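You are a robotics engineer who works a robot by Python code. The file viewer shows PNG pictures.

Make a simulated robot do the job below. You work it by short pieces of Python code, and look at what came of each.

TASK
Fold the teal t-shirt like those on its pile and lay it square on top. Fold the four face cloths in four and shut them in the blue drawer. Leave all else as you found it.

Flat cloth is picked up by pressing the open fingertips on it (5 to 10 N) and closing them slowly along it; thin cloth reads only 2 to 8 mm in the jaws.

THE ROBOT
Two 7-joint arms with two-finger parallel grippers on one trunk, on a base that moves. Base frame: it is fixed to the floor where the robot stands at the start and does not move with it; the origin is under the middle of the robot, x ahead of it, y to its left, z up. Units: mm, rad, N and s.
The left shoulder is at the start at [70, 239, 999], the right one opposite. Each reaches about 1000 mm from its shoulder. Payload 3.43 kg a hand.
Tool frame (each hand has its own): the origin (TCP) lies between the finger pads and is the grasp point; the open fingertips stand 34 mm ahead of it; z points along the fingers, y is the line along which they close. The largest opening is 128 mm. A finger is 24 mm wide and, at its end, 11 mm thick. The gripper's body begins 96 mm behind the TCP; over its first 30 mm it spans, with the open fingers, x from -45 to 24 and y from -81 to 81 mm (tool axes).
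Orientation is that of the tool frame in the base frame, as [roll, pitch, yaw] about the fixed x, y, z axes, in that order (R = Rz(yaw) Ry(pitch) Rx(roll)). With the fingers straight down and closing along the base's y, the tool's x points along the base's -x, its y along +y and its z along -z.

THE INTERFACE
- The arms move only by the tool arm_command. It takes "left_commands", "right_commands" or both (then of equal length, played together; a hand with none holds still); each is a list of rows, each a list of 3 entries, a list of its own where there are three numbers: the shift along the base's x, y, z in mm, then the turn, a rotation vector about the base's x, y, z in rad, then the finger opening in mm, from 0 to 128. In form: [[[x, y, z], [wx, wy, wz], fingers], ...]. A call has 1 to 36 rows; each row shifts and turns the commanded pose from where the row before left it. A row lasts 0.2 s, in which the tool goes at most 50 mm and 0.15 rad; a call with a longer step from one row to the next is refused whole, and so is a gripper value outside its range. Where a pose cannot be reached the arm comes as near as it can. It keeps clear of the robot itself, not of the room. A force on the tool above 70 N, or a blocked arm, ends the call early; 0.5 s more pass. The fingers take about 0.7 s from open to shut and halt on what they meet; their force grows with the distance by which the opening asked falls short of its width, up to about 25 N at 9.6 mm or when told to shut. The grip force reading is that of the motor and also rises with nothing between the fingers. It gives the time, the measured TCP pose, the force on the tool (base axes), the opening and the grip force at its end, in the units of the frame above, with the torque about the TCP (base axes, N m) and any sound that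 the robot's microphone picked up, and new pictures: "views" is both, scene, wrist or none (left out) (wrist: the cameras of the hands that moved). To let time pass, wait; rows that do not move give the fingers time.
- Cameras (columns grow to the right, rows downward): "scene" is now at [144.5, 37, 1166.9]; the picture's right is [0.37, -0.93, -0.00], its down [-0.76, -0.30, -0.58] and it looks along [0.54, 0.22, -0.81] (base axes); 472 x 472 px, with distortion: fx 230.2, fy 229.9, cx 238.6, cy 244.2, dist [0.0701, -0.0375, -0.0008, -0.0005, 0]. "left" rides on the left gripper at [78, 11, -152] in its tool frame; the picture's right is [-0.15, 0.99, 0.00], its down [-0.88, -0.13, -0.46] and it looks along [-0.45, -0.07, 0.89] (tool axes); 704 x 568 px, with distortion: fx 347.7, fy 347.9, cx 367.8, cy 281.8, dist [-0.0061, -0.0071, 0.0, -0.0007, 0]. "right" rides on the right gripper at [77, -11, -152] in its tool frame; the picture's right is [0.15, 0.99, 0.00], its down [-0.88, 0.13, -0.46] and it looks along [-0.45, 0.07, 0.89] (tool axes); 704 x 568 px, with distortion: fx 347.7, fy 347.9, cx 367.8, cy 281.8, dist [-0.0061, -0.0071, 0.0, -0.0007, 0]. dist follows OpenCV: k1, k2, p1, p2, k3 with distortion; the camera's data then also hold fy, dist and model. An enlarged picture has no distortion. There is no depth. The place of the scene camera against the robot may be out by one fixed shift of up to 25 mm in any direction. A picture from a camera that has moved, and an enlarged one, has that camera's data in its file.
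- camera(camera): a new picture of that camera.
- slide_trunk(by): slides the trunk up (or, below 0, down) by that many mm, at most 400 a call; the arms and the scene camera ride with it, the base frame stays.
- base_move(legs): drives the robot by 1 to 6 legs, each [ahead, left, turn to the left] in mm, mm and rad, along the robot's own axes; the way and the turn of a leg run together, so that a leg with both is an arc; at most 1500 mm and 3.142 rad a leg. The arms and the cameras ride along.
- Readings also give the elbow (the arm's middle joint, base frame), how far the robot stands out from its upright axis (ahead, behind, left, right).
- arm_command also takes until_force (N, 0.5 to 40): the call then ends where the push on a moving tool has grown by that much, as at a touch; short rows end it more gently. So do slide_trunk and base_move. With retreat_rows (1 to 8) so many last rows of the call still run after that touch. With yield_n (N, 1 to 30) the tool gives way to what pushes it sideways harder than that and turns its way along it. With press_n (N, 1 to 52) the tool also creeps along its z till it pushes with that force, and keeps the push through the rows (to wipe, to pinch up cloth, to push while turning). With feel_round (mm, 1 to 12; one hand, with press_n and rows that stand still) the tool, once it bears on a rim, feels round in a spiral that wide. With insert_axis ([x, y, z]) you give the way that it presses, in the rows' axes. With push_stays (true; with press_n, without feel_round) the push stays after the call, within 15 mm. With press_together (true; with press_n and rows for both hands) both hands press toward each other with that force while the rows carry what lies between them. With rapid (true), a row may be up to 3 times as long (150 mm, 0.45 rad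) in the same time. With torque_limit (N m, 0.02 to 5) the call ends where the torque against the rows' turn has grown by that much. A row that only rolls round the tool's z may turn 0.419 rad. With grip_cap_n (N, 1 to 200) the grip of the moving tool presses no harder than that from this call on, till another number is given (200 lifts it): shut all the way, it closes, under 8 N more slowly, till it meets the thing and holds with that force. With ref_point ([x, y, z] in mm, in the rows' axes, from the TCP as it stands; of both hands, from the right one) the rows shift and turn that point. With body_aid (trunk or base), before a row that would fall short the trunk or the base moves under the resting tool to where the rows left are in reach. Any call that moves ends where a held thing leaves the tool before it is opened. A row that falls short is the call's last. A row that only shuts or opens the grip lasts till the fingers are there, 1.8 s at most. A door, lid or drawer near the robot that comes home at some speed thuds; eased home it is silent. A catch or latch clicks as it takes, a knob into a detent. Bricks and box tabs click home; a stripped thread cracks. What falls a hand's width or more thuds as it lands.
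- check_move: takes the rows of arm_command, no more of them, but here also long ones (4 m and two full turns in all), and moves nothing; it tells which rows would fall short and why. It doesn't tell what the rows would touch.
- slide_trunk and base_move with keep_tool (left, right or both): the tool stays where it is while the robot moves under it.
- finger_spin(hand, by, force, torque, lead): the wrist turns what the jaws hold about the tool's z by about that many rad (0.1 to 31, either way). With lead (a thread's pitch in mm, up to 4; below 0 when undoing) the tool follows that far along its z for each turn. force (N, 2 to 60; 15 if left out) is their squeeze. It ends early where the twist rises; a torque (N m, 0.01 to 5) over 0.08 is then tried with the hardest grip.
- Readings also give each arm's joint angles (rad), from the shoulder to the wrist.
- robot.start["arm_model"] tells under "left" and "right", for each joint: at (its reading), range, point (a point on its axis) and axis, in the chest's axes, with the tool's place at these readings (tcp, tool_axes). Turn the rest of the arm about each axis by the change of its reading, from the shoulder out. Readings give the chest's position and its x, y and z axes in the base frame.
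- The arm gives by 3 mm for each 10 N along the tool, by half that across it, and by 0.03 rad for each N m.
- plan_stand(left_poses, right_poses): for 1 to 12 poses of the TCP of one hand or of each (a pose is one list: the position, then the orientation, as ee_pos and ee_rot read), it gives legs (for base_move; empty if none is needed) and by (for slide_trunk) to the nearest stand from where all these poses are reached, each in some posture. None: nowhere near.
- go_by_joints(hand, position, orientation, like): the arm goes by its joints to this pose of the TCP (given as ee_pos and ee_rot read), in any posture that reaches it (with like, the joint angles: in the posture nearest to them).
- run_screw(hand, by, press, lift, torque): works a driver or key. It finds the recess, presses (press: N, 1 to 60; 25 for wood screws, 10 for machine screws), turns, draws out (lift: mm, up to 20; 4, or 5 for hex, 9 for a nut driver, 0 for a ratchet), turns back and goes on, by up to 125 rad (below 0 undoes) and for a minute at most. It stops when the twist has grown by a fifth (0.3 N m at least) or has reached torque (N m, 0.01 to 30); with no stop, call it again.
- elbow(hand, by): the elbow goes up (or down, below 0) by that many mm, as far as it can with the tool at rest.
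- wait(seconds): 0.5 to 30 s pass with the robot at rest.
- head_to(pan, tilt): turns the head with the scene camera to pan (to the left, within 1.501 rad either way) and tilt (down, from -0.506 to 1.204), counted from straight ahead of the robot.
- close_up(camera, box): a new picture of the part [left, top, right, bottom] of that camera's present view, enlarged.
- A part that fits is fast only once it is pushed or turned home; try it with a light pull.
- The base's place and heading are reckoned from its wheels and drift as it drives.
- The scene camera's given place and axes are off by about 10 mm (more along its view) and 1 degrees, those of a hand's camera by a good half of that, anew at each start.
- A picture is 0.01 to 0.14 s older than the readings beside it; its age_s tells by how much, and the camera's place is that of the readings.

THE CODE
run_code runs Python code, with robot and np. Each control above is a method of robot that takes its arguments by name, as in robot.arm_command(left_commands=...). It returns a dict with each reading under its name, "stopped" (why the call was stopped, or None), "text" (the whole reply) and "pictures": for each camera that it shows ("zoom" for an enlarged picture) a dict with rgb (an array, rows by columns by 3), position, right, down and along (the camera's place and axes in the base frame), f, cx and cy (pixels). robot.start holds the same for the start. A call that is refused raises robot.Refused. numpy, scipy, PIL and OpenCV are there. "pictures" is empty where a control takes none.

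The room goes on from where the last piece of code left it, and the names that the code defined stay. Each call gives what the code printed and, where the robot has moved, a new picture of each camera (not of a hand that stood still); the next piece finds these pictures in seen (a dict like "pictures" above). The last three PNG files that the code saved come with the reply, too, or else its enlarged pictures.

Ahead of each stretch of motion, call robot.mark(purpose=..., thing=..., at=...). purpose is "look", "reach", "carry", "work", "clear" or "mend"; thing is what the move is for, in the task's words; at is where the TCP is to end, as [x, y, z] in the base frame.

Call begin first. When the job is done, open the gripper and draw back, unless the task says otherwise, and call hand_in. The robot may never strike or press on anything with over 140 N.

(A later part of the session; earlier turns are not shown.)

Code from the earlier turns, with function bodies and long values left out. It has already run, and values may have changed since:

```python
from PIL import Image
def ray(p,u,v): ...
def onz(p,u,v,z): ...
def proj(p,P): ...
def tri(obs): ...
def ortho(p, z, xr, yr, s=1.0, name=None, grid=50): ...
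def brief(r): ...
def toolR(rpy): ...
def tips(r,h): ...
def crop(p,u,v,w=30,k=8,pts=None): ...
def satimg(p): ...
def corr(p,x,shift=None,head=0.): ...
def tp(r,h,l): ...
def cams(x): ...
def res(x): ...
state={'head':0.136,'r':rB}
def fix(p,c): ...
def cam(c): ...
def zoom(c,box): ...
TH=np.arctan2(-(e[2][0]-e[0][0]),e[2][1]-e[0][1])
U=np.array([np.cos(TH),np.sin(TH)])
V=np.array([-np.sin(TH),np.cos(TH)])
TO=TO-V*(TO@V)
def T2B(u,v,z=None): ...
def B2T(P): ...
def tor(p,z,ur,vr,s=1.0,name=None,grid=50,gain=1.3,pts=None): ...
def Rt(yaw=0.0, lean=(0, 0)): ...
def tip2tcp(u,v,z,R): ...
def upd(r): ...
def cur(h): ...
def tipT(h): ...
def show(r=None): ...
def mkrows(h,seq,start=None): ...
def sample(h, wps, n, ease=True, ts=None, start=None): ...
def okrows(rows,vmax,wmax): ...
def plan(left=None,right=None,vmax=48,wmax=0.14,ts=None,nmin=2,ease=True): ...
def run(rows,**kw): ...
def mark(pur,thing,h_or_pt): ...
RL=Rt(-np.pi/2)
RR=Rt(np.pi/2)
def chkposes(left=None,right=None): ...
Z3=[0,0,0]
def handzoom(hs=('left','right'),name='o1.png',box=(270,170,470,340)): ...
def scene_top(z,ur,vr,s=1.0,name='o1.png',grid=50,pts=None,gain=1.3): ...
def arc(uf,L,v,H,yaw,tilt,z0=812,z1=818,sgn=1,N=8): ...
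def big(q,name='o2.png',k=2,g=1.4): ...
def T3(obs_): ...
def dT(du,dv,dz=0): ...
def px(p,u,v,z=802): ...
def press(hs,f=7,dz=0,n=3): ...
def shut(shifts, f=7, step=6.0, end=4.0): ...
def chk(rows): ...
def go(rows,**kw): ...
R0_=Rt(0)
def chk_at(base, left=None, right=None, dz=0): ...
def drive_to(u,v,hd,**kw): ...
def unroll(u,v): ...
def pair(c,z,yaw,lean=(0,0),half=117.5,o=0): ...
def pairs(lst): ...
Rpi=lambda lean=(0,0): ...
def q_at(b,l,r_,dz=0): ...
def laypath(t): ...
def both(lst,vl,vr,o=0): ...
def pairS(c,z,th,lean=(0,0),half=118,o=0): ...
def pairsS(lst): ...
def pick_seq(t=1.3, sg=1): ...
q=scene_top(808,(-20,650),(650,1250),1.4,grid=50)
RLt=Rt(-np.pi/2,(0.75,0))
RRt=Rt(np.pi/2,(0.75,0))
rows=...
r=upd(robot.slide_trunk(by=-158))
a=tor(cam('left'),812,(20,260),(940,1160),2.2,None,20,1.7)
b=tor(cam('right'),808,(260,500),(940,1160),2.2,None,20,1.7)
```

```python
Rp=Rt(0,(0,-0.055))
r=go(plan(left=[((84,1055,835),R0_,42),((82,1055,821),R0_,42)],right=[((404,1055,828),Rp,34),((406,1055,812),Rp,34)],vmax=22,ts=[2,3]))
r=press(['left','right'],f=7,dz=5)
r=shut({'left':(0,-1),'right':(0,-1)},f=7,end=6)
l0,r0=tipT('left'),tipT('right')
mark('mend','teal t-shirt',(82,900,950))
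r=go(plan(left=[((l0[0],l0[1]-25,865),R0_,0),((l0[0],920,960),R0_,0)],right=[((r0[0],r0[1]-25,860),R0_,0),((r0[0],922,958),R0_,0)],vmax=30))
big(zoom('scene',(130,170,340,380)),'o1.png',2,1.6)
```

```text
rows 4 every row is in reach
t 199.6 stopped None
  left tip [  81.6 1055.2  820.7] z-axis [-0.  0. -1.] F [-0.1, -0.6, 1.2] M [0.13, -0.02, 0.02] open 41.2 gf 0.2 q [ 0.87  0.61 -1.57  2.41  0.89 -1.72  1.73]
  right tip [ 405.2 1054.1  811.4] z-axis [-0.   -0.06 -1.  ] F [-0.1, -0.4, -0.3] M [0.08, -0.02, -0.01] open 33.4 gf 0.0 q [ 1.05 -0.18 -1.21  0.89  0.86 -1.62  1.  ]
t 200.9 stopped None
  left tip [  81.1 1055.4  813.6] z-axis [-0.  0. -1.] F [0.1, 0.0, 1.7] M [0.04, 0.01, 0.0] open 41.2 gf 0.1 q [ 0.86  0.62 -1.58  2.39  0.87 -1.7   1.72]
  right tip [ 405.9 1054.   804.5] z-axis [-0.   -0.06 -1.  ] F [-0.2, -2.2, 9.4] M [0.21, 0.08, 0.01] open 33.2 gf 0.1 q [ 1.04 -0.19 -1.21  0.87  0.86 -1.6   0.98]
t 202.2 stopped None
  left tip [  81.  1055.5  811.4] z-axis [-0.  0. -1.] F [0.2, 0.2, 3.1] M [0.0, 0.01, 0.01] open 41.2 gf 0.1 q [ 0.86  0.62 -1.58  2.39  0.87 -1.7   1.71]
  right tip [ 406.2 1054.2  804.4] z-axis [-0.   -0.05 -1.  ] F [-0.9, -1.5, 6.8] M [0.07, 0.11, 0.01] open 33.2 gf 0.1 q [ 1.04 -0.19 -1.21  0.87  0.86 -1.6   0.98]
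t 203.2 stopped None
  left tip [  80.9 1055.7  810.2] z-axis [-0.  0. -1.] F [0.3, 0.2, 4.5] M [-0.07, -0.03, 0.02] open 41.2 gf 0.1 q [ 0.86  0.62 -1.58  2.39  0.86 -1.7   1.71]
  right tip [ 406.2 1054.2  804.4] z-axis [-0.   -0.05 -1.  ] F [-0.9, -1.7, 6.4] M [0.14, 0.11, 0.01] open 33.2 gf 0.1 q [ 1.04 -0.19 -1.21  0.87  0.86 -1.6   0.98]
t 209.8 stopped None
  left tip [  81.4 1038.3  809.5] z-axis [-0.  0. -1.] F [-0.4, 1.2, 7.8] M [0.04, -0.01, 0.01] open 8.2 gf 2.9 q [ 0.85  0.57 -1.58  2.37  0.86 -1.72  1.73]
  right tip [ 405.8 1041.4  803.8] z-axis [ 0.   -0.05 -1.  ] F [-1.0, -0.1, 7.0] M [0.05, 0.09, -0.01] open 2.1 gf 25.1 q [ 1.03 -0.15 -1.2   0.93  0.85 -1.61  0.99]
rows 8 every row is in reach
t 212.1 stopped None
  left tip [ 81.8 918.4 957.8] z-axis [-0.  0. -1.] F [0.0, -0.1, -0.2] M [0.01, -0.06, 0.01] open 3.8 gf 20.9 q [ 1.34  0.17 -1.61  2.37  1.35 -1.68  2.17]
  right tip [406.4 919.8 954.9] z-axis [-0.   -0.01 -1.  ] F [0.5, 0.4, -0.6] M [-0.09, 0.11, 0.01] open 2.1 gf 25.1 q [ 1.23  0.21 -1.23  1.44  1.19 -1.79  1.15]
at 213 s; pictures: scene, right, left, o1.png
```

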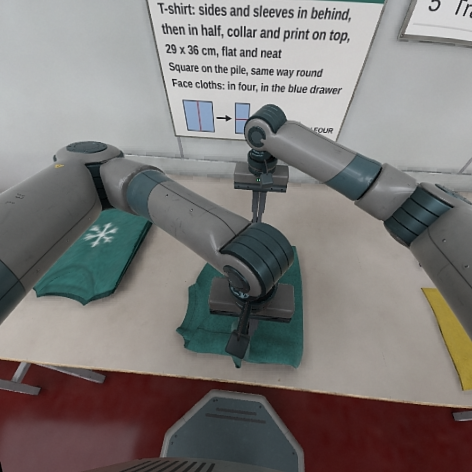

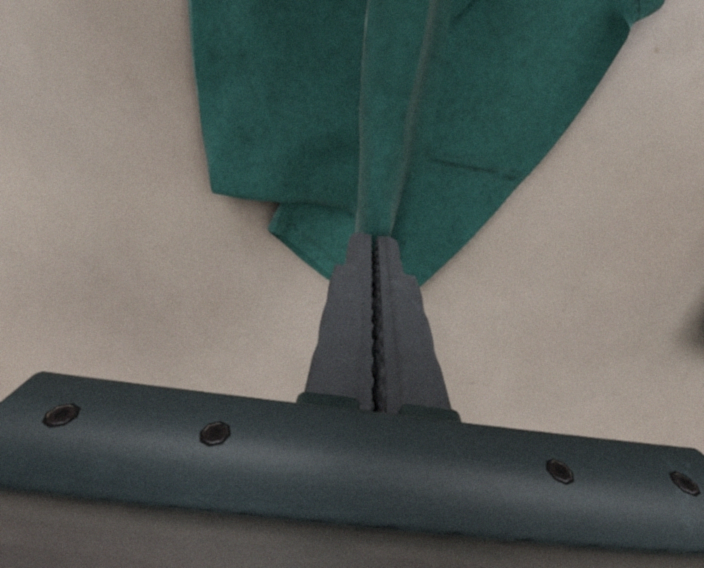

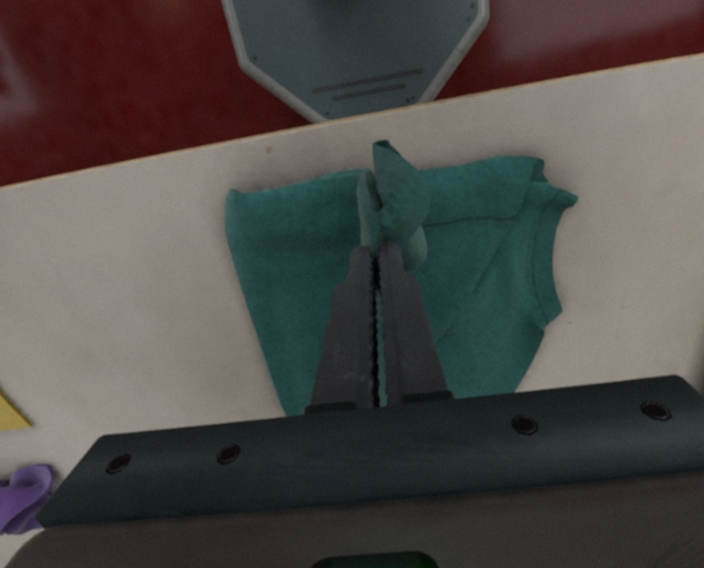

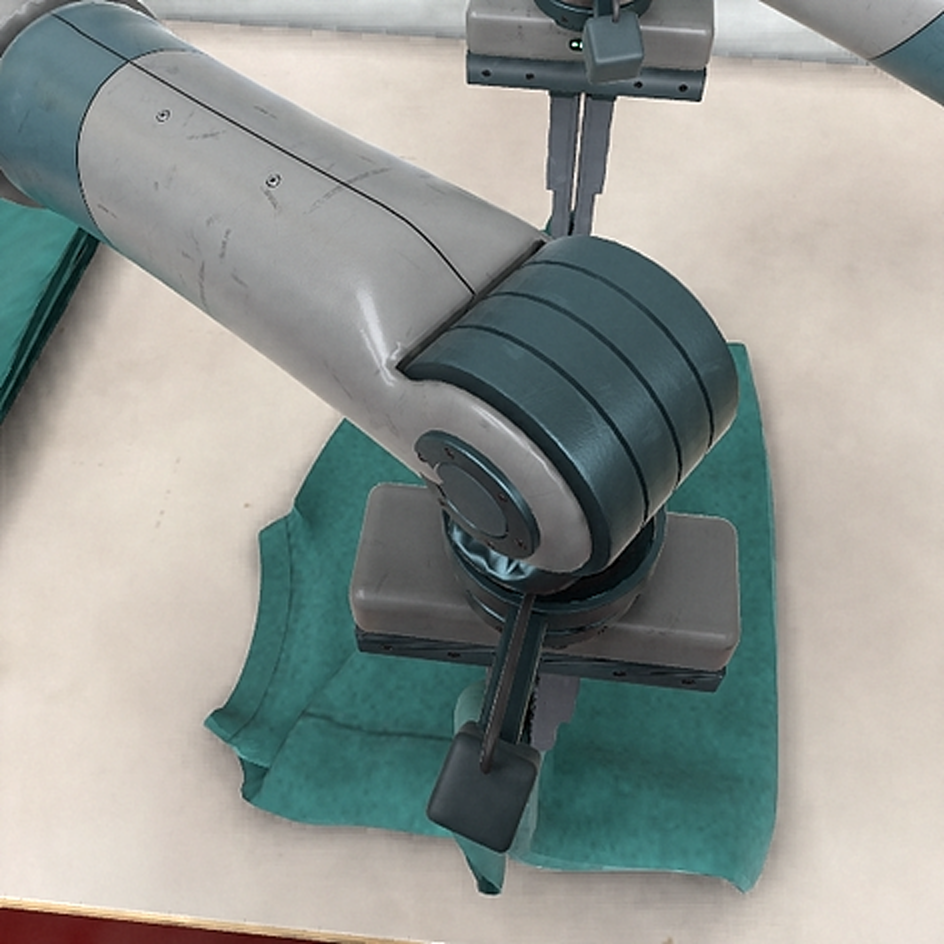

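```python
mark('mend','teal t-shirt',(82,495,820))
r=go(plan(left=[((90,862,1008),R0_,0)],right=[((414,864,1008),R0_,0)],vmax=30))
r=drive_to(-250,680,0.01)
l0,r0=tipT('left'),tipT('right')
for t_ in (0.35,0.2,0.05):
    Rq=Rt(0,(0,t_))
    rows=plan(left=[((84,540,900),Rq,0),((82,492,822),Rq,0)],right=[((408,538,900),Rq,0),((406,488,820),Rq,0)],vmax=32)
    if chk(rows): break
else: raise SystemExit
r=run(rows)
q=scene_top(805,(-50,650),(350,1250),1.1)
```

```text
rows 4 every row is in reach
t 214.8 stopped None
  left tip [  89.4  862.4 1008.2] z-axis [-0. -0. -1.] F [0.2, 0.2, -0.2] M [-0.04, -0.01, 0.0] open 3.8 gf 21.8 q [ 1.42  0.04 -1.51  2.25  1.48 -1.7   2.18]
  right tip [ 413.4  864.4 1007.9] z-axis [-0.  0. -1.] F [0.1, -0.3, -0.2] M [0.05, 0.06, 0.0] open 2.1 gf 25.2 q [ 1.36  0.35 -1.29  1.52  1.36 -1.76  1.14]
t 217.6 stopped None
  left tip [  80.2  611.7 1007.8] z-axis [-0. -0. -1.] F [0.2, 0.2, 0.2] M [-0.03, -0.03, 0.01] open 3.8 gf 21.5 q [ 1.42  0.04 -1.51  2.25  1.48 -1.71  2.18]
  right tip [ 404.2  613.8 1007.9] z-axis [-0.  0. -1.] F [0.0, 0.0, -0.3] M [-0.02, 0.04, 0.03] open 2.1 gf 25.1 q [ 1.36  0.35 -1.29  1.52  1.36 -1.76  1.14]
base [-253.3  675.1] 0.015
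rows 10 left hand would fall short: row 10 (row 10: the arm would meet the robot's body; short by 16.0 mm and 0.0 rad; no clear posture reaches the last pose from here; it does with the base -100.0 mm ahead and 0.0 to the left; it does with the tool turned by [-0.262, -0.035, 0.0] rad about the base axes; with body_aid the robot looks for a place from which the rows are in reach)
rows 9 every row is in reach
t 220.4 stopped None
  left tip [ 81.7 493.5 822.1] z-axis [ 0.    0.2  -0.98] F [0.0, -0.6, -0.1] M [0.13, -0.02, 0.01] open 3.8 gf 21.4 q [ 1.18 -0.31 -1.84  1.62  1.26 -1.63  1.99]
  right tip [405.7 489.6 820.1] z-axis [-0.    0.2  -0.98] F [0.2, 0.9, 0.6] M [-0.2, 0.01, 0.03] open 2.1 gf 24.3 q [ 1.03  0.62 -1.26  1.47  1.29 -1.36  0.78]
at 221 s; pictures: scene, right, left, o1.png
```

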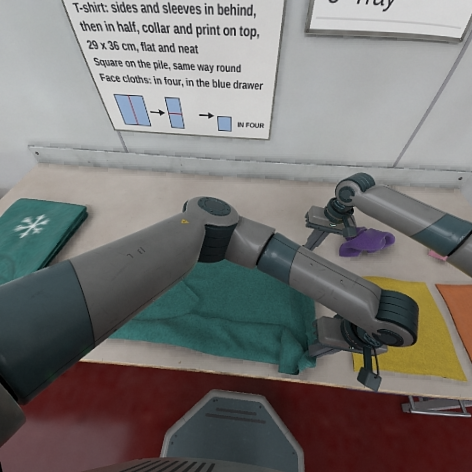

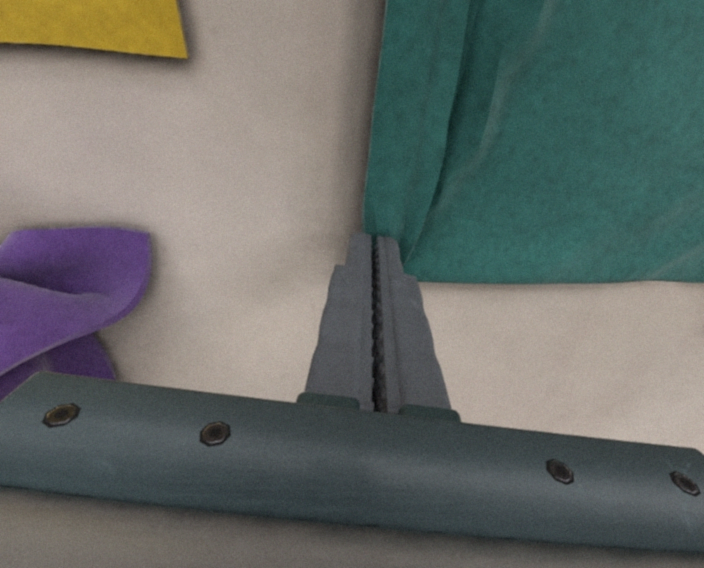

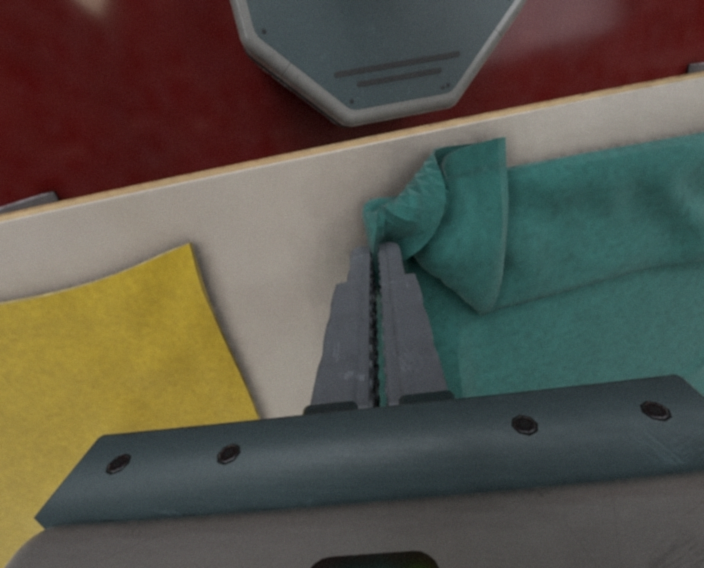

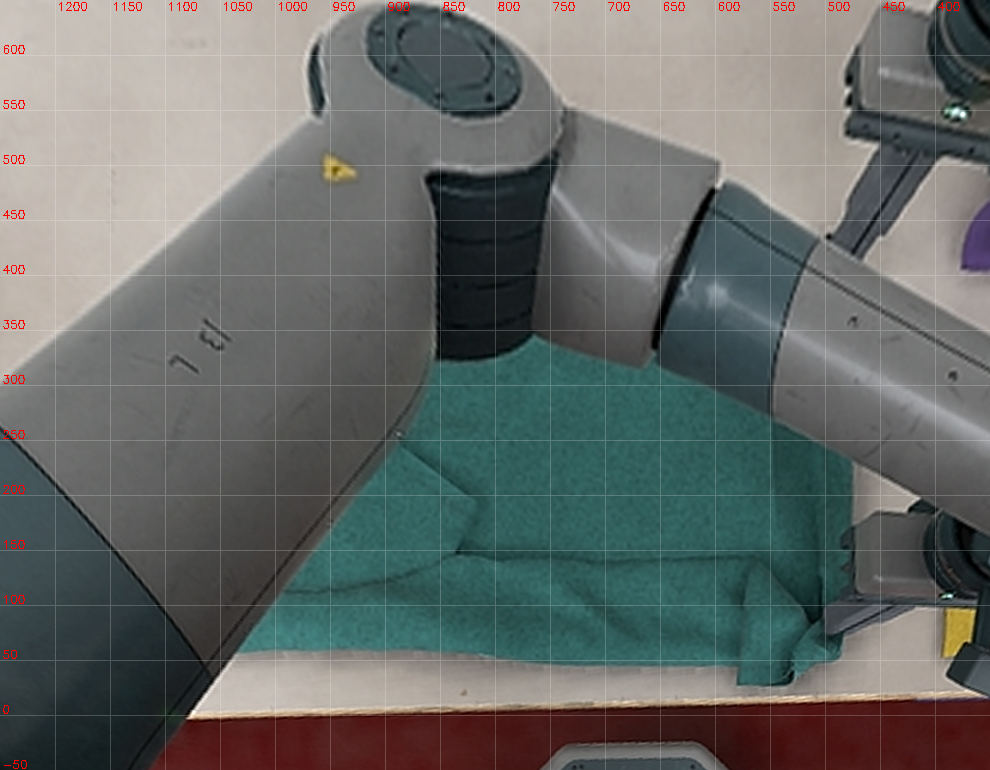

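```python
def refit(p=None,z=800,vis=False):
    # re-fit the table frame to the table's front edge (red floor against the tan edge band)
    global TH,TO,U,V
    p=p or cam('scene');b=B2T(state['r']['robot x, y, heading'][:2]);v0=b[1]
    vr=(max(v0-650,-180),min(v0+650,1660));im=tor(p,z-18,(-70,70),vr,1.0,None,0,1.0).astype(float)
    red=(im[...,0]>1.9*im[...,1])&(im[...,0]>25)&(im[...,0]<130);tan=(im[...,0]>110)&(im[...,1]>85)&(im[...,0]>im[...,2]+25)&(im[...,1]>im[...,2]+8)&(im[...,2]>0.35*im[...,0])
    pts=[]
    for c in range(0,im.shape[1],4):
        k=np.where(tan[:,c])[0]
        if len(k)>2 and k.max()<im.shape[0]-14 and red[k.max()+7:k.max()+13,c].all(): pts.append((vr[1]-c,70-k.max()-1))
    pts=np.array(pts,float)
    if len(pts)<30: print('refit failed',len(pts));return
    keep=np.ones(len(pts),bool)
    for _ in range(4):
        f=np.polyfit(pts[keep,0],pts[keep,1],1);e=pts[:,1]-np.polyval(f,pts[:,0]);keep=np.abs(e)<max(1.5,2*e[keep].std())
    print('edge u at robot %.1f slope %.4f n %d sd %.1f span %d..%d'%(np.polyval(f,v0),f[0],keep.sum(),e[keep].std(),pts[keep,0].min(),pts[keep,0].max()))
    if vis: return
    P=T2B(np.polyval(f,v0),v0);TH=TH-np.arctan(f[0]);U=np.array([np.cos(TH),np.sin(TH)]);V=np.array([-np.sin(TH),np.cos(TH)]);TO=P-V*v0
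refit(vis=True)
mark('mend','teal t-shirt',(90,445,810))
rows=plan(left=[((82,492,830),Rt(0,(0,0.1)),30),((88,520,862),R0_,30),((92,606,850),R0_,14),((92,608,812),R0_,14)],right=[((406,488,828),Rt(0,(0,0.1)),30),((395,505,850),R0_,30),((355,550,840),R0_,14),((350,552,808),R0_,14)],vmax=30,ts=[1,1.8,3,3.8])
r=go(rows)
rows=plan(left=[((92,530,811),R0_,14),((92,455,811),R0_,14),((100,470,880),R0_,30)],right=[((350,500,806.5),R0_,14),((350,440,806.5),R0_,14),((370,440,880),R0_,30)],vmax=20,ts=[1,2,2.8],ease=False)
r=go(rows)
```

```text
edge u at robot 11.3 slope -0.0280 n 196 sd 0.5 span 245..1093
rows 15 every row is in reach
t 224.2 stopped None
  left tip [ 92.  607.8 811.9] z-axis [-0.  0. -1.] F [0.2, -0.4, 0.4] M [0.04, 0.05, 0.0] open 14.5 gf 0.0 q [ 1.18  0.07 -1.86  2.04  1.08 -1.48  2.03]
  right tip [349.6 552.  808.2] z-axis [ 0.  0. -1.] F [0.5, -0.3, 0.4] M [0.06, 0.08, 0.0] open 14.9 gf 0.1 q [ 1.05  0.5  -1.39  1.63  1.11 -1.52  1.11]
rows 20 every row is in reach
t 228.7 stopped None
  left tip [100.2 469.6 879.9] z-axis [-0. -0. -1.] F [0.0, 0.0, 0.3] M [-0.02, -0.01, 0.0] open 29.6 gf 0.0 q [ 1.24 -0.23 -1.71  1.75  1.24 -1.57  1.99]
  right tip [370.2 439.7 879.9] z-axis [ 0.  0. -1.] F [-0.2, -0.1, -0.6] M [0.03, -0.05, 0.01] open 29.8 gf 0.1 q [ 1.14  0.71 -1.31  1.69  1.24 -1.57  0.95]
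at 229 s; pictures: scene, right, left
```

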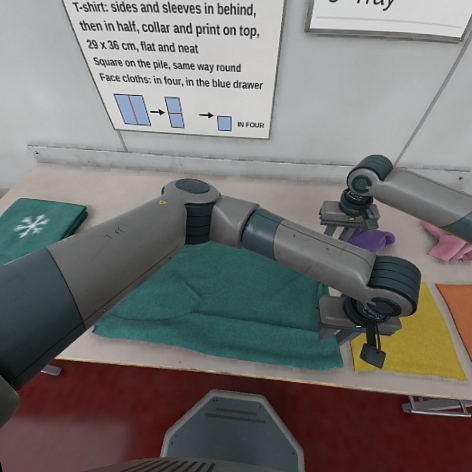

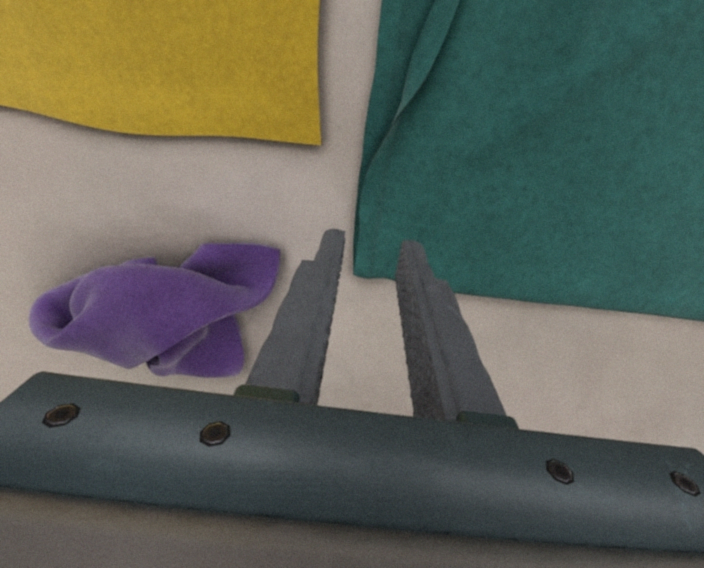

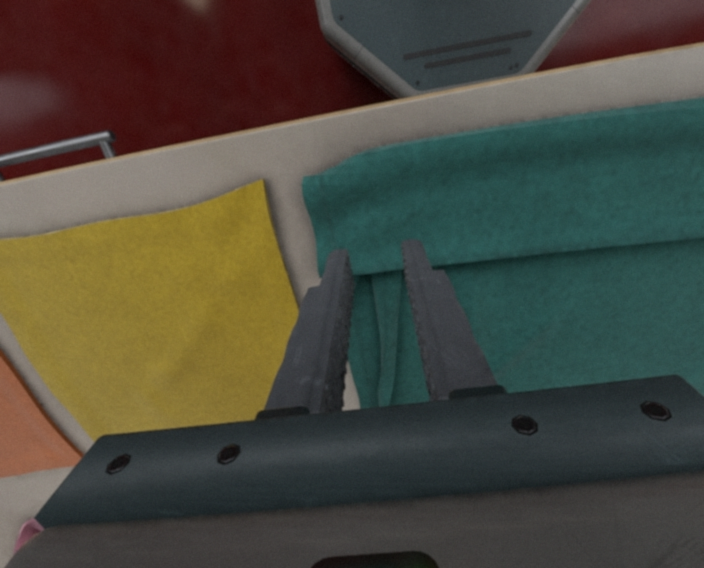

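```python
refit()
def setR():
    global RL,RR,R0_
    RL=Rt(-np.pi/2);RR=Rt(np.pi/2);R0_=Rt(0)
setR();show();print(B2T(state['r']['robot x, y, heading'][:2]),state['r']['robot x, y, heading'][2]-TH)
mark('mend','teal t-shirt',(495,925,870))
r=go(plan(left=[((230,740,920),Rt(-0.8),34),((480,930,880),RL,34)],right=[((375,440,890),Rt(0.8),34),((385,445,880),RR,34)],ts=[1,2]))
q=scene_top(802,(-50,650),(350,1250),1.1)
big(zoom('scene',(70,170,370,400)),'o2.png',2.2,1.6)
```

```text
edge u at robot 11.2 slope -0.0281 n 216 sd 0.5 span 245..1157
t 228.7 stopped None
  left tip [ 83.1 467.2 879.9] z-axis [-0. -0. -1.] F [0.0, 0.0, 0.3] M [-0.02, -0.01, 0.0] open 29.6 gf 0.0 q [ 1.24 -0.23 -1.71  1.75  1.24 -1.57  1.99]
  right tip [352.2 429.7 879.9] z-axis [ 0.  0. -1.] F [-0.2, -0.1, -0.6] M [0.03, -0.05, 0.01] open 29.8 gf 0.1 q [ 1.14  0.71 -1.31  1.69  1.24 -1.57  0.95]
[-264.337  682.783] -0.011264471266152959
rows 15 every row is in reach
t 233.1 stopped None
  left tip [480.4 930.2 880. ] z-axis [-0. -0. -1.] F [0.1, -0.6, 0.4] M [0.09, -0.02, 0.0] open 32.5 gf 0.0 q [ 1.42  0.52 -1.71  1.15  1.54 -1.32 -0.92]
  right tip [385.7 445.6 879.9] z-axis [ 0. -0. -1.] F [0.0, 0.2, 0.2] M [-0.04, 0.0, -0.01] open 33.0 gf 0.2 q [ 1.25  0.65 -1.46  1.57  1.31 -1.48 -0.67]
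at 233 s; pictures: scene, right, left, o1.png, o2.png
```

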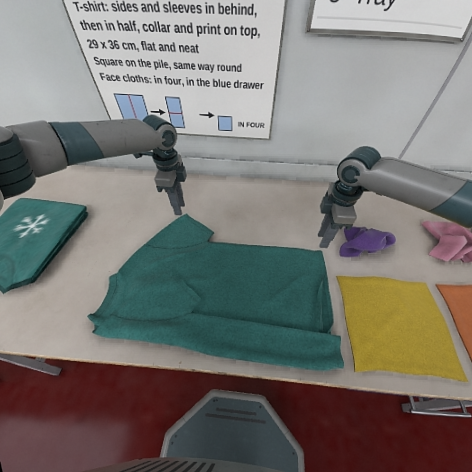

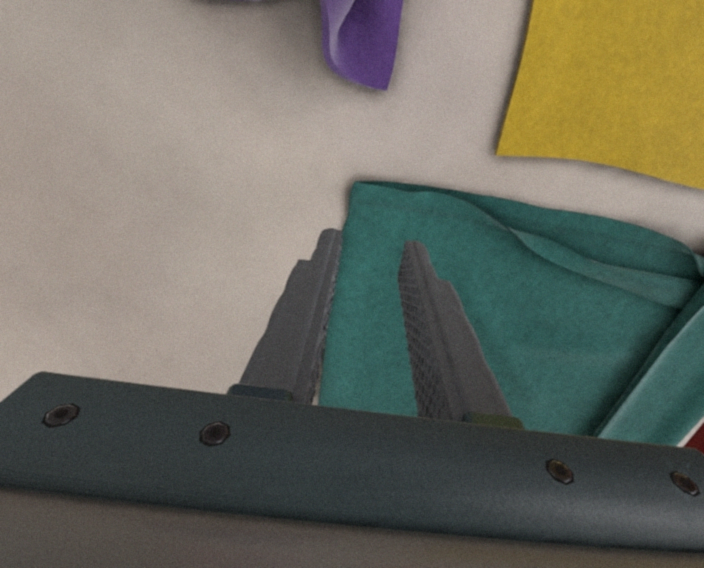

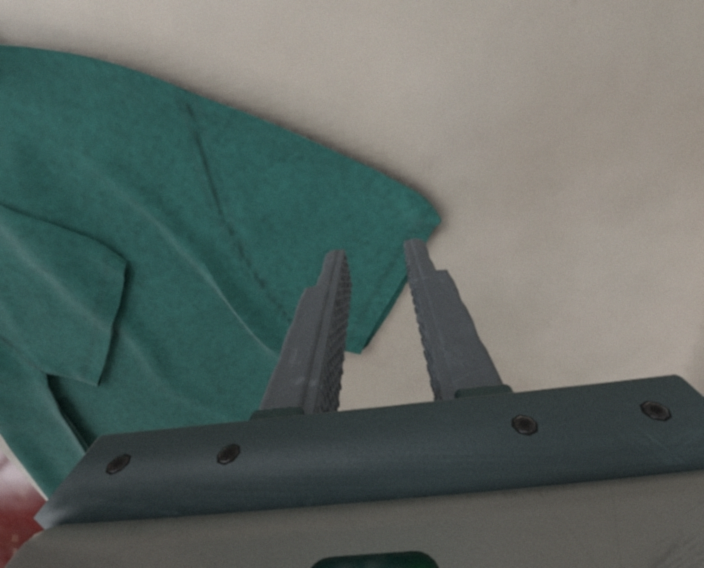

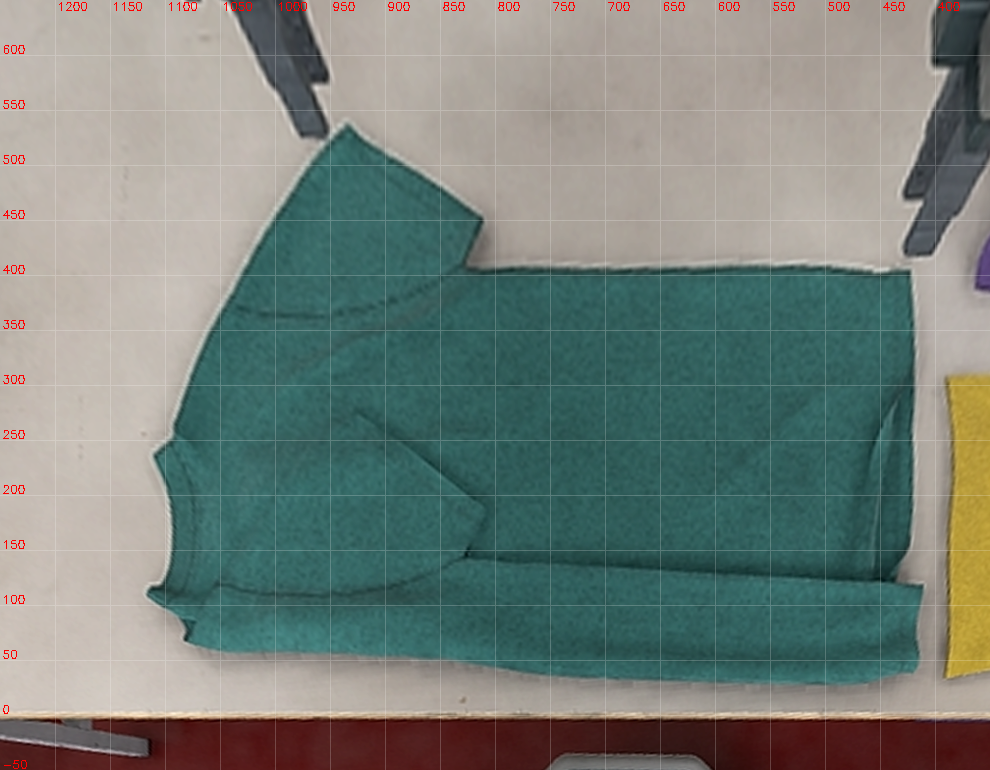

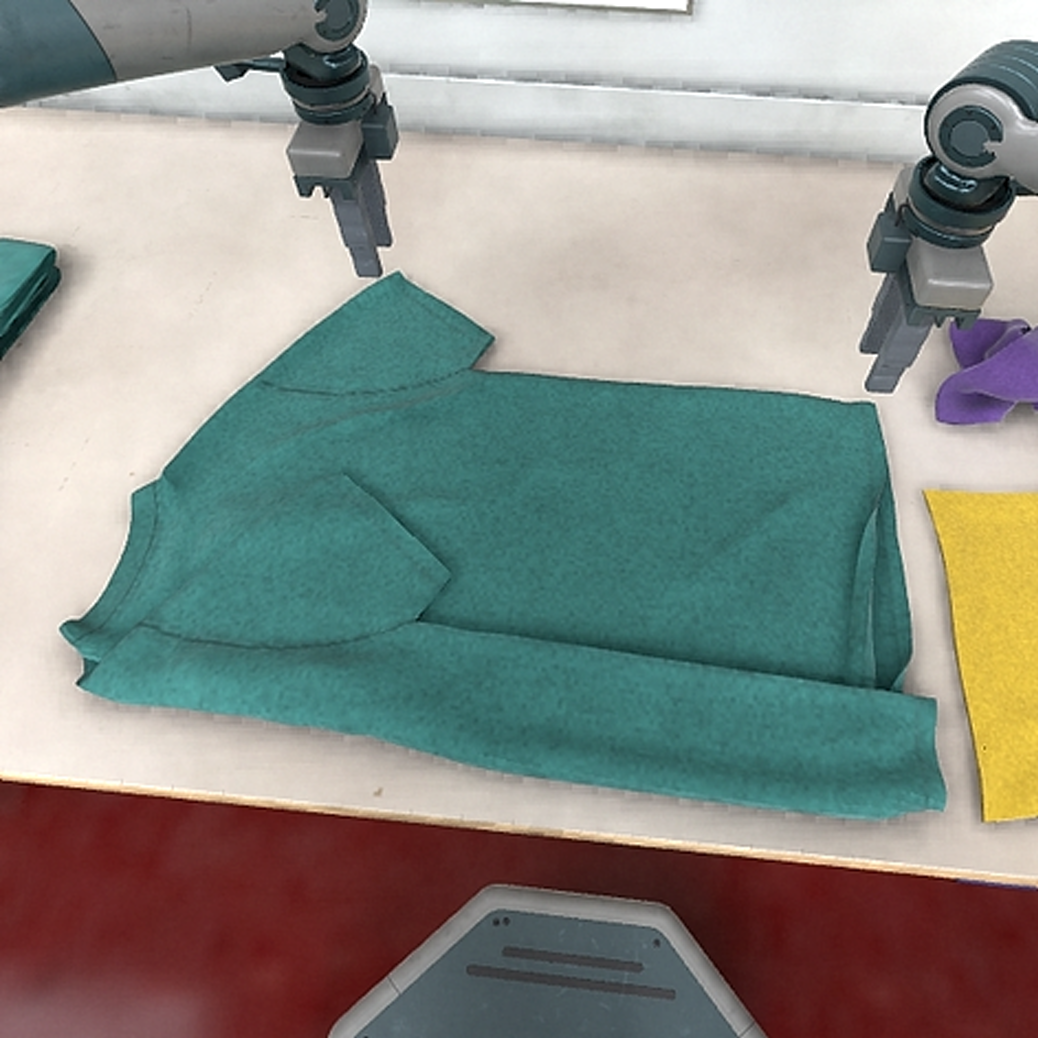

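```python
big(zoom('scene',(80,260,190,370)),'o1.png',2,1.9)
big(zoom('left',(0,0,260,420)),'o2.png',1.3,2.0)
```

```text
at 233 s; pictures: o1.png, o2.png
```

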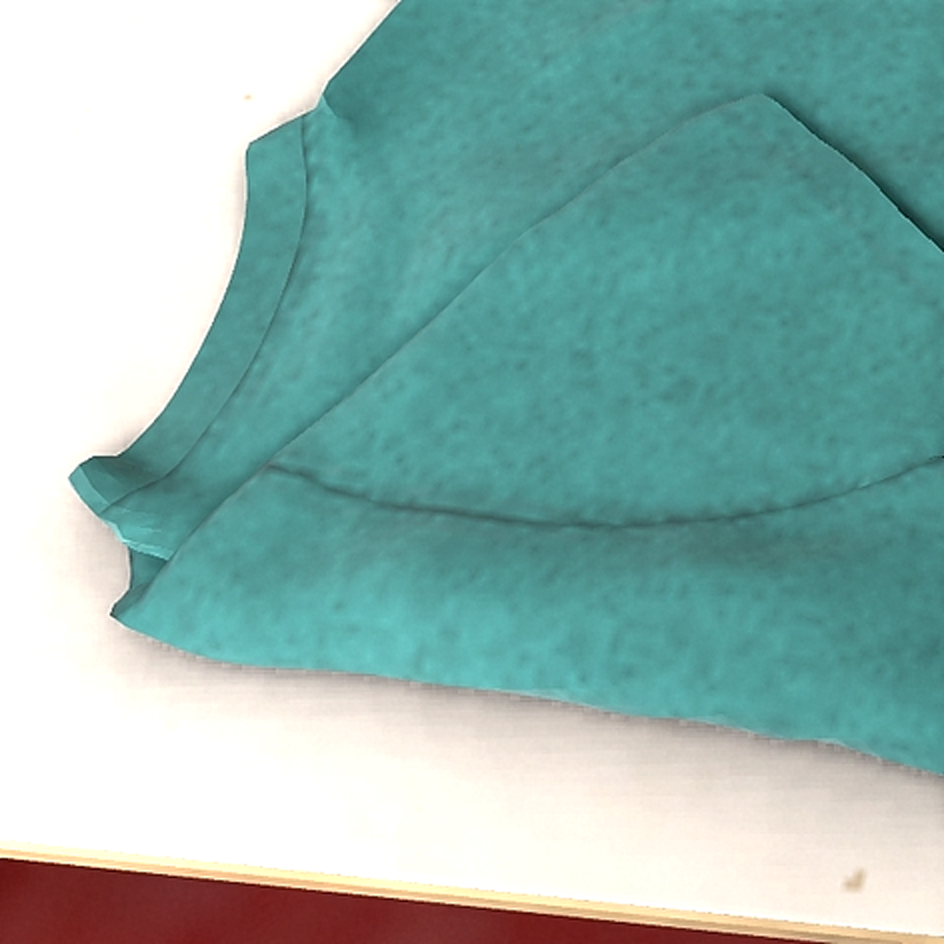

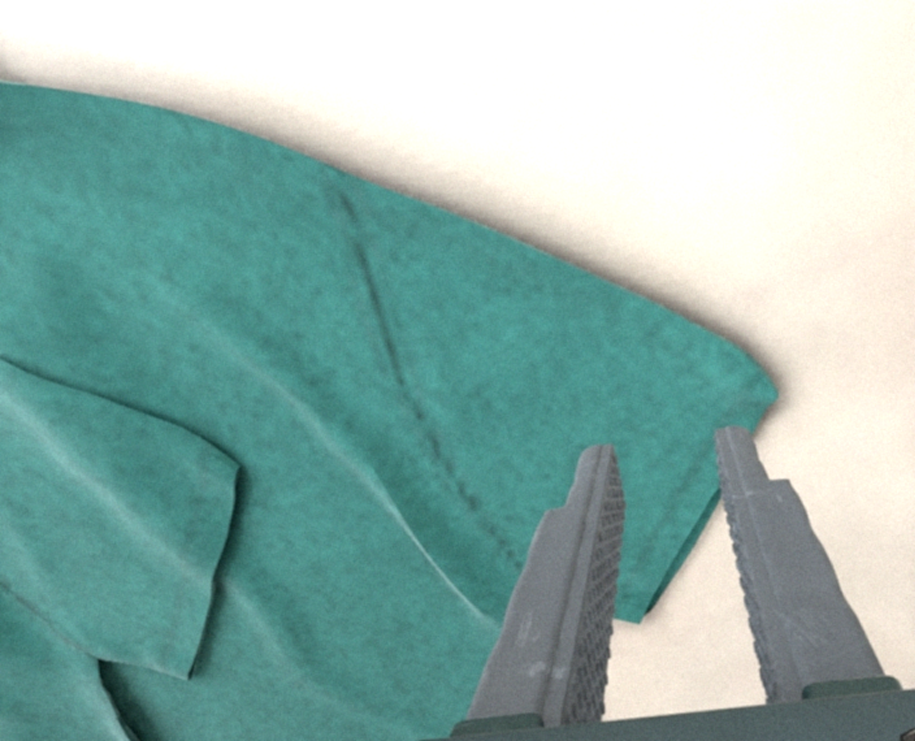

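```python
mark('mend','teal t-shirt',(115,1056,805))
Rs=Rt(-np.pi/2,(-0.025,0))
r=go(plan(left=[((200,1040,880),RL,72),((117,1056,850),Rs,72),((115,1056,815),Rs,72)],right=[((260,490,860),RR,56),((208,500,830),RR,56),((208,498,806),RR,56)],vmax=42,ts=[2,3,3.8]))
r=go(plan(left=[((115,1056,812),Rs,72),((115,1056,810),Rs,72),((115,1056,809),Rs,72)],right=[((208,455,805.5),RR,56),((208,420,805.5),RR,56),((230,425,850),RR,44)],vmax=20,ts=[1,2,3],ease=False))
r=press(['left'],f=7,dz=2)
os_=np.linspace(72,104,6)
r=run({'left':[[dT(-(os_[i+1]-os_[i])/2,0),Z3,float(os_[i+1])] for i in range(5)]},press_n=7)
big(zoom('left',(150,100,560,400)),'o1.png',1.3,1.8)
big(zoom('scene',(70,170,370,400)),'o2.png',2.2,1.6)
```

```text
rows 16 every row is in reach
t 236.9 stopped None
  left tip [ 114.8 1056.2  815.1] z-axis [-0.03 -0.   -1.  ] F [-0.3, -0.4, 0.9] M [0.06, -0.09, 0.01] open 70.6 gf 0.2 q [ 1.24  1.26 -1.91  2.25  1.07 -1.16 -0.45]
  right tip [208.  498.2 806. ] z-axis [-0.  0. -1.] F [0.0, 0.0, 0.2] M [0.01, -0.01, 0.01] open 54.8 gf 0.1 q [ 1.05  0.72 -1.56  2.05  1.07 -1.45 -0.23]
rows 12 every row is in reach
t 239.8 stopped None
  left tip [ 114.6 1055.5  809.2] z-axis [-0.02  0.01 -1.  ] F [-0.2, -0.6, 0.5] M [0.12, -0.04, 0.01] open 70.6 gf 0.1 q [ 1.23  1.25 -1.91  2.24  1.04 -1.16 -0.43]
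  right tip [229.8 424.2 849.7] z-axis [ 0. -0. -1.] F [0.2, -0.4, -0.3] M [0.05, 0.02, -0.03] open 43.7 gf 0.0 q [ 1.13  0.88 -1.53  2.06  1.18 -1.44 -0.38]
t 240.8 stopped None
  left tip [ 114.7 1055.6  804. ] z-axis [-0.02  0.01 -1.  ] F [0.2, 0.3, 5.0] M [0.0, 0.07, 0.01] open 70.6 gf 0.1 q [ 1.22  1.24 -1.92  2.23  1.04 -1.15 -0.44]
  right tip [229.8 424.3 850. ] z-axis [ 0. -0. -1.] F [0.2, -0.3, -0.2] M [0.04, 0.02, -0.02] open 43.7 gf 0.1 q [ 1.14  0.88 -1.53  2.06  1.18 -1.44 -0.38]
t 242.3 stopped None
  left tip [ 100.2 1055.6  803. ] z-axis [-0.02  0.   -1.  ] F [1.9, -0.7, 4.6] M [0.08, 0.05, 0.03] open 103.7 gf 0.0 q [ 1.2   1.26 -1.92  2.26  1.01 -1.14 -0.42]
  right tip [229.9 424.3 850. ] z-axis [ 0. -0. -1.] F [0.4, 0.0, -0.3] M [-0.01, 0.05, -0.02] open 43.7 gf 0.0 q [ 1.14  0.88 -1.53  2.06  1.18 -1.44 -0.38]
at 242 s; pictures: scene, right, left, o1.png, o2.png
```

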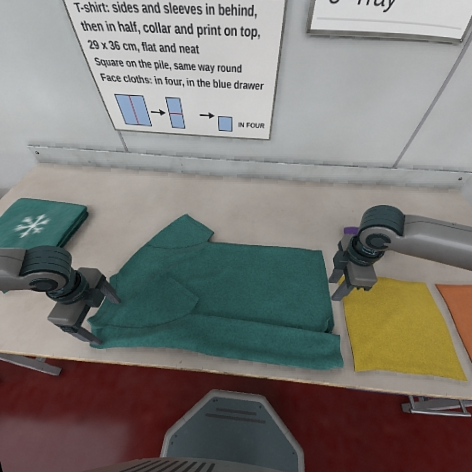

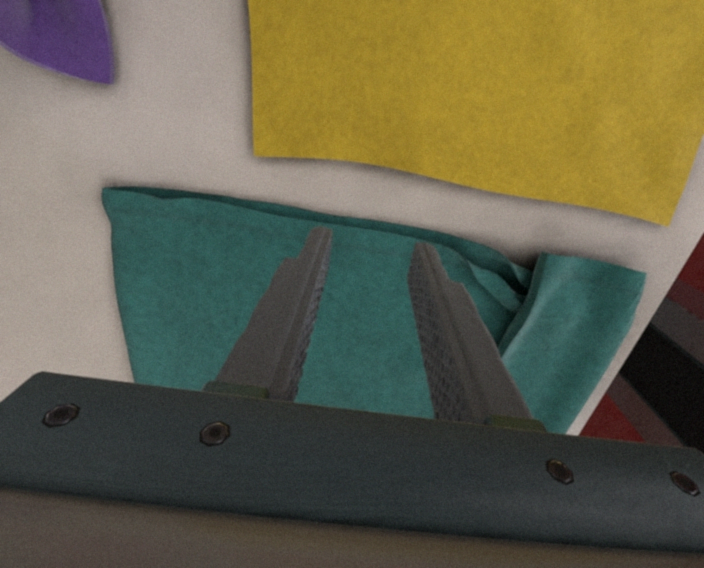

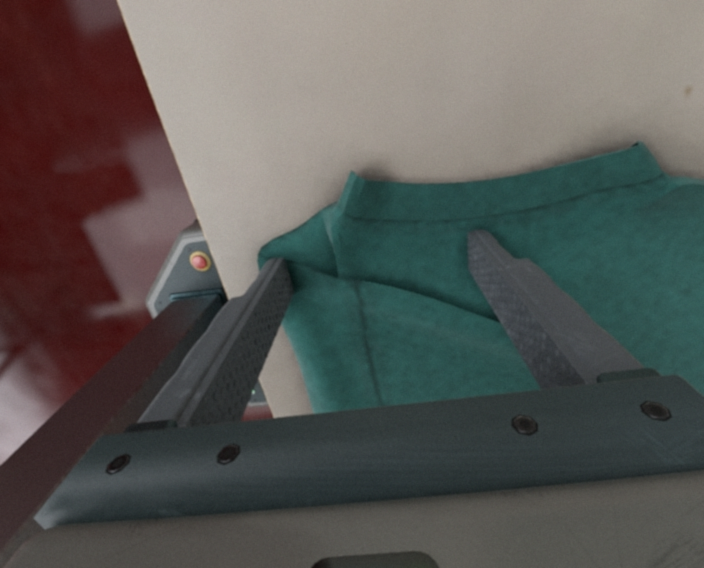

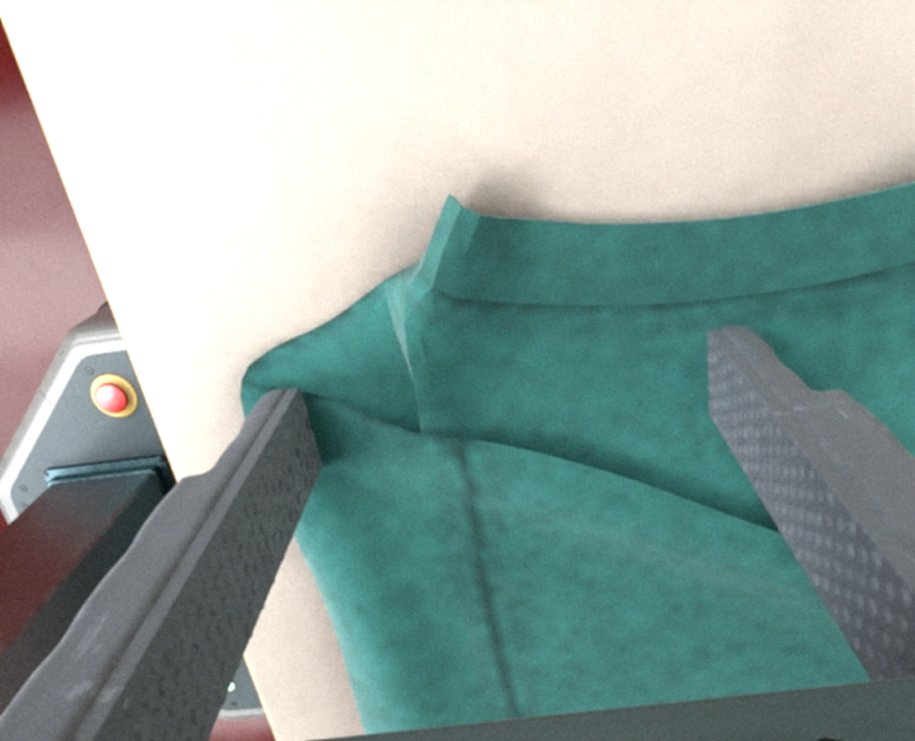

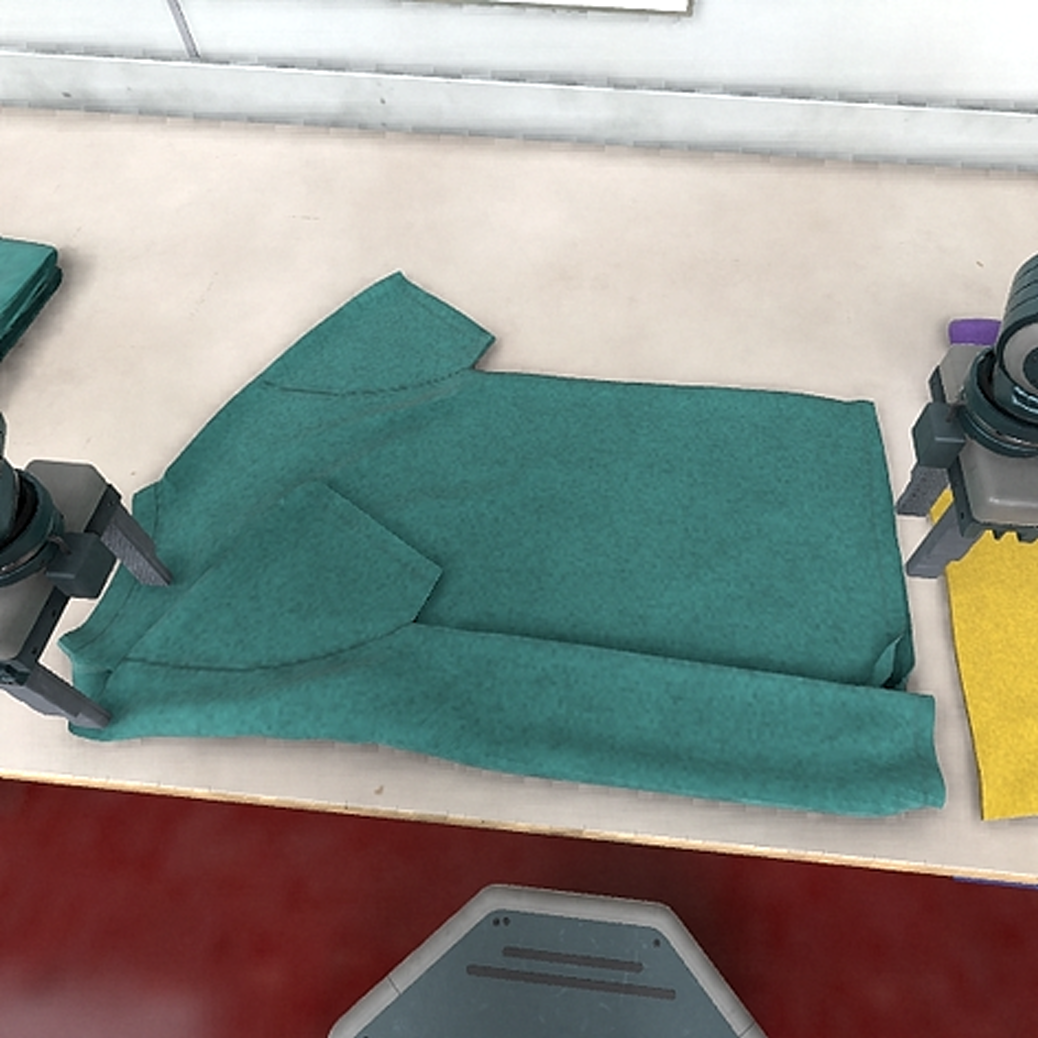

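```python
q=scene_top(804,(-20,560),(380,1180),1.25,grid=20)
```

```text
at 242 s; pictures: o1.png
```

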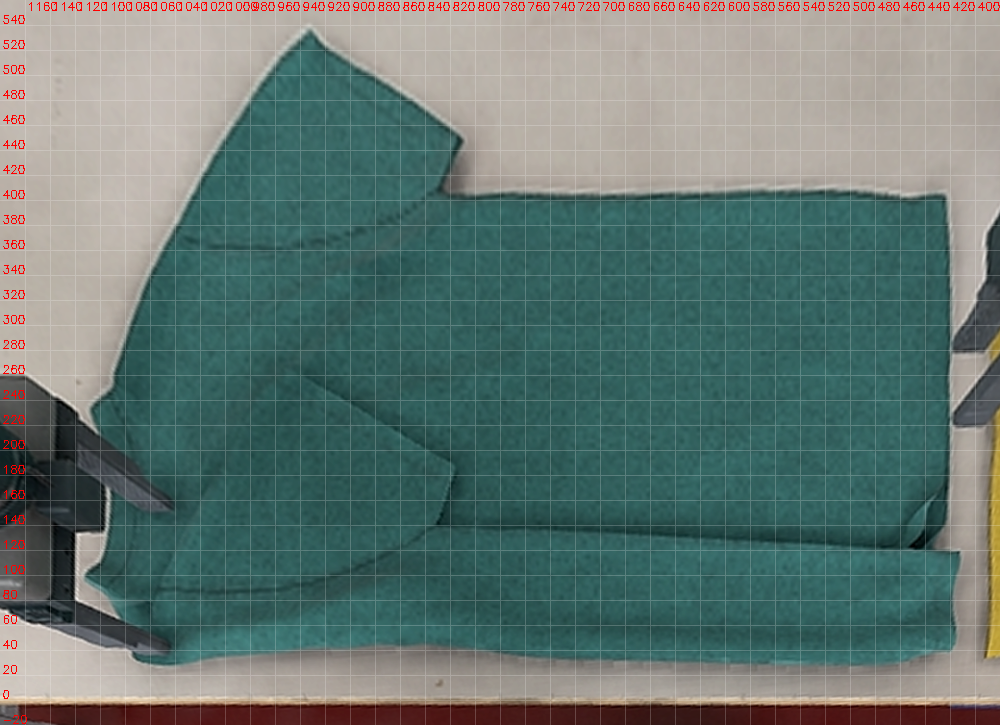

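```python
mark('mend','teal t-shirt',(502,933,802))
r=go(plan(left=[((102,1055,835),RL,100),((300,1000,880),RL,50),((498,934,848),RL,34),((502,933,812),RL,34)],right=[((260,428,860),RR,40),((330,436,862),RR,34),((375,443,842),RR,34),((376,444,812),RR,34)],vmax=46,ts=[0.6,2.4,4.2,5]))
r=press(['left','right'],dz=7)
r=shut({'left':(-1,0),'right':(-1,0)})
handzoom()
```

```text
rows 20 every row is in reach
t 247.6 stopped None
  left tip [500.4 933.1 809.9] z-axis [-0.  0. -1.] F [-0.3, -0.4, 0.8] M [0.06, -0.08, 0.01] open 33.0 gf 0.0 q [ 1.31  0.42 -1.69  0.91  1.51 -1.25 -1.05]
  right tip [376.  443.9 811.8] z-axis [ 0. -0. -1.] F [-0.2, 0.0, 0.4] M [0.0, -0.06, -0.01] open 34.6 gf 0.0 q [ 1.17  0.64 -1.51  1.52  1.25 -1.37 -0.68]
t 248.7 stopped None
  left tip [500.7 933.5 802.5] z-axis [ 0.  0. -1.] F [0.3, 0.4, 9.0] M [0.06, -0.04, 0.0] open 33.0 gf 0.1 q [ 1.29  0.41 -1.68  0.88  1.51 -1.23 -1.06]
  right tip [375.9 443.7 802.8] z-axis [ 0. -0. -1.] F [-0.4, -0.4, 10.5] M [-0.08, 0.15, 0.02] open 32.1 gf 1.0 q [ 1.15  0.63 -1.51  1.49  1.24 -1.36 -0.69]
t 250.4 stopped None
  left tip [486.9 933.3 802.6] z-axis [ 0.    0.01 -1.  ] F [1.9, -0.2, 6.2] M [0.0, -0.07, 0.01] open 2.3 gf 22.4 q [ 1.29  0.45 -1.69  0.98  1.48 -1.23 -1.  ]
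  right tip [363. 444. 803.] z-axis [ 0.01 -0.   -1.  ] F [2.3, 0.7, 7.6] M [0.01, -0.01, -0.04] open 2.9 gf 22.5 q [ 1.14  0.65 -1.51  1.55  1.23 -1.36 -0.66]
at 250 s; pictures: scene, right, left, o1.png
```

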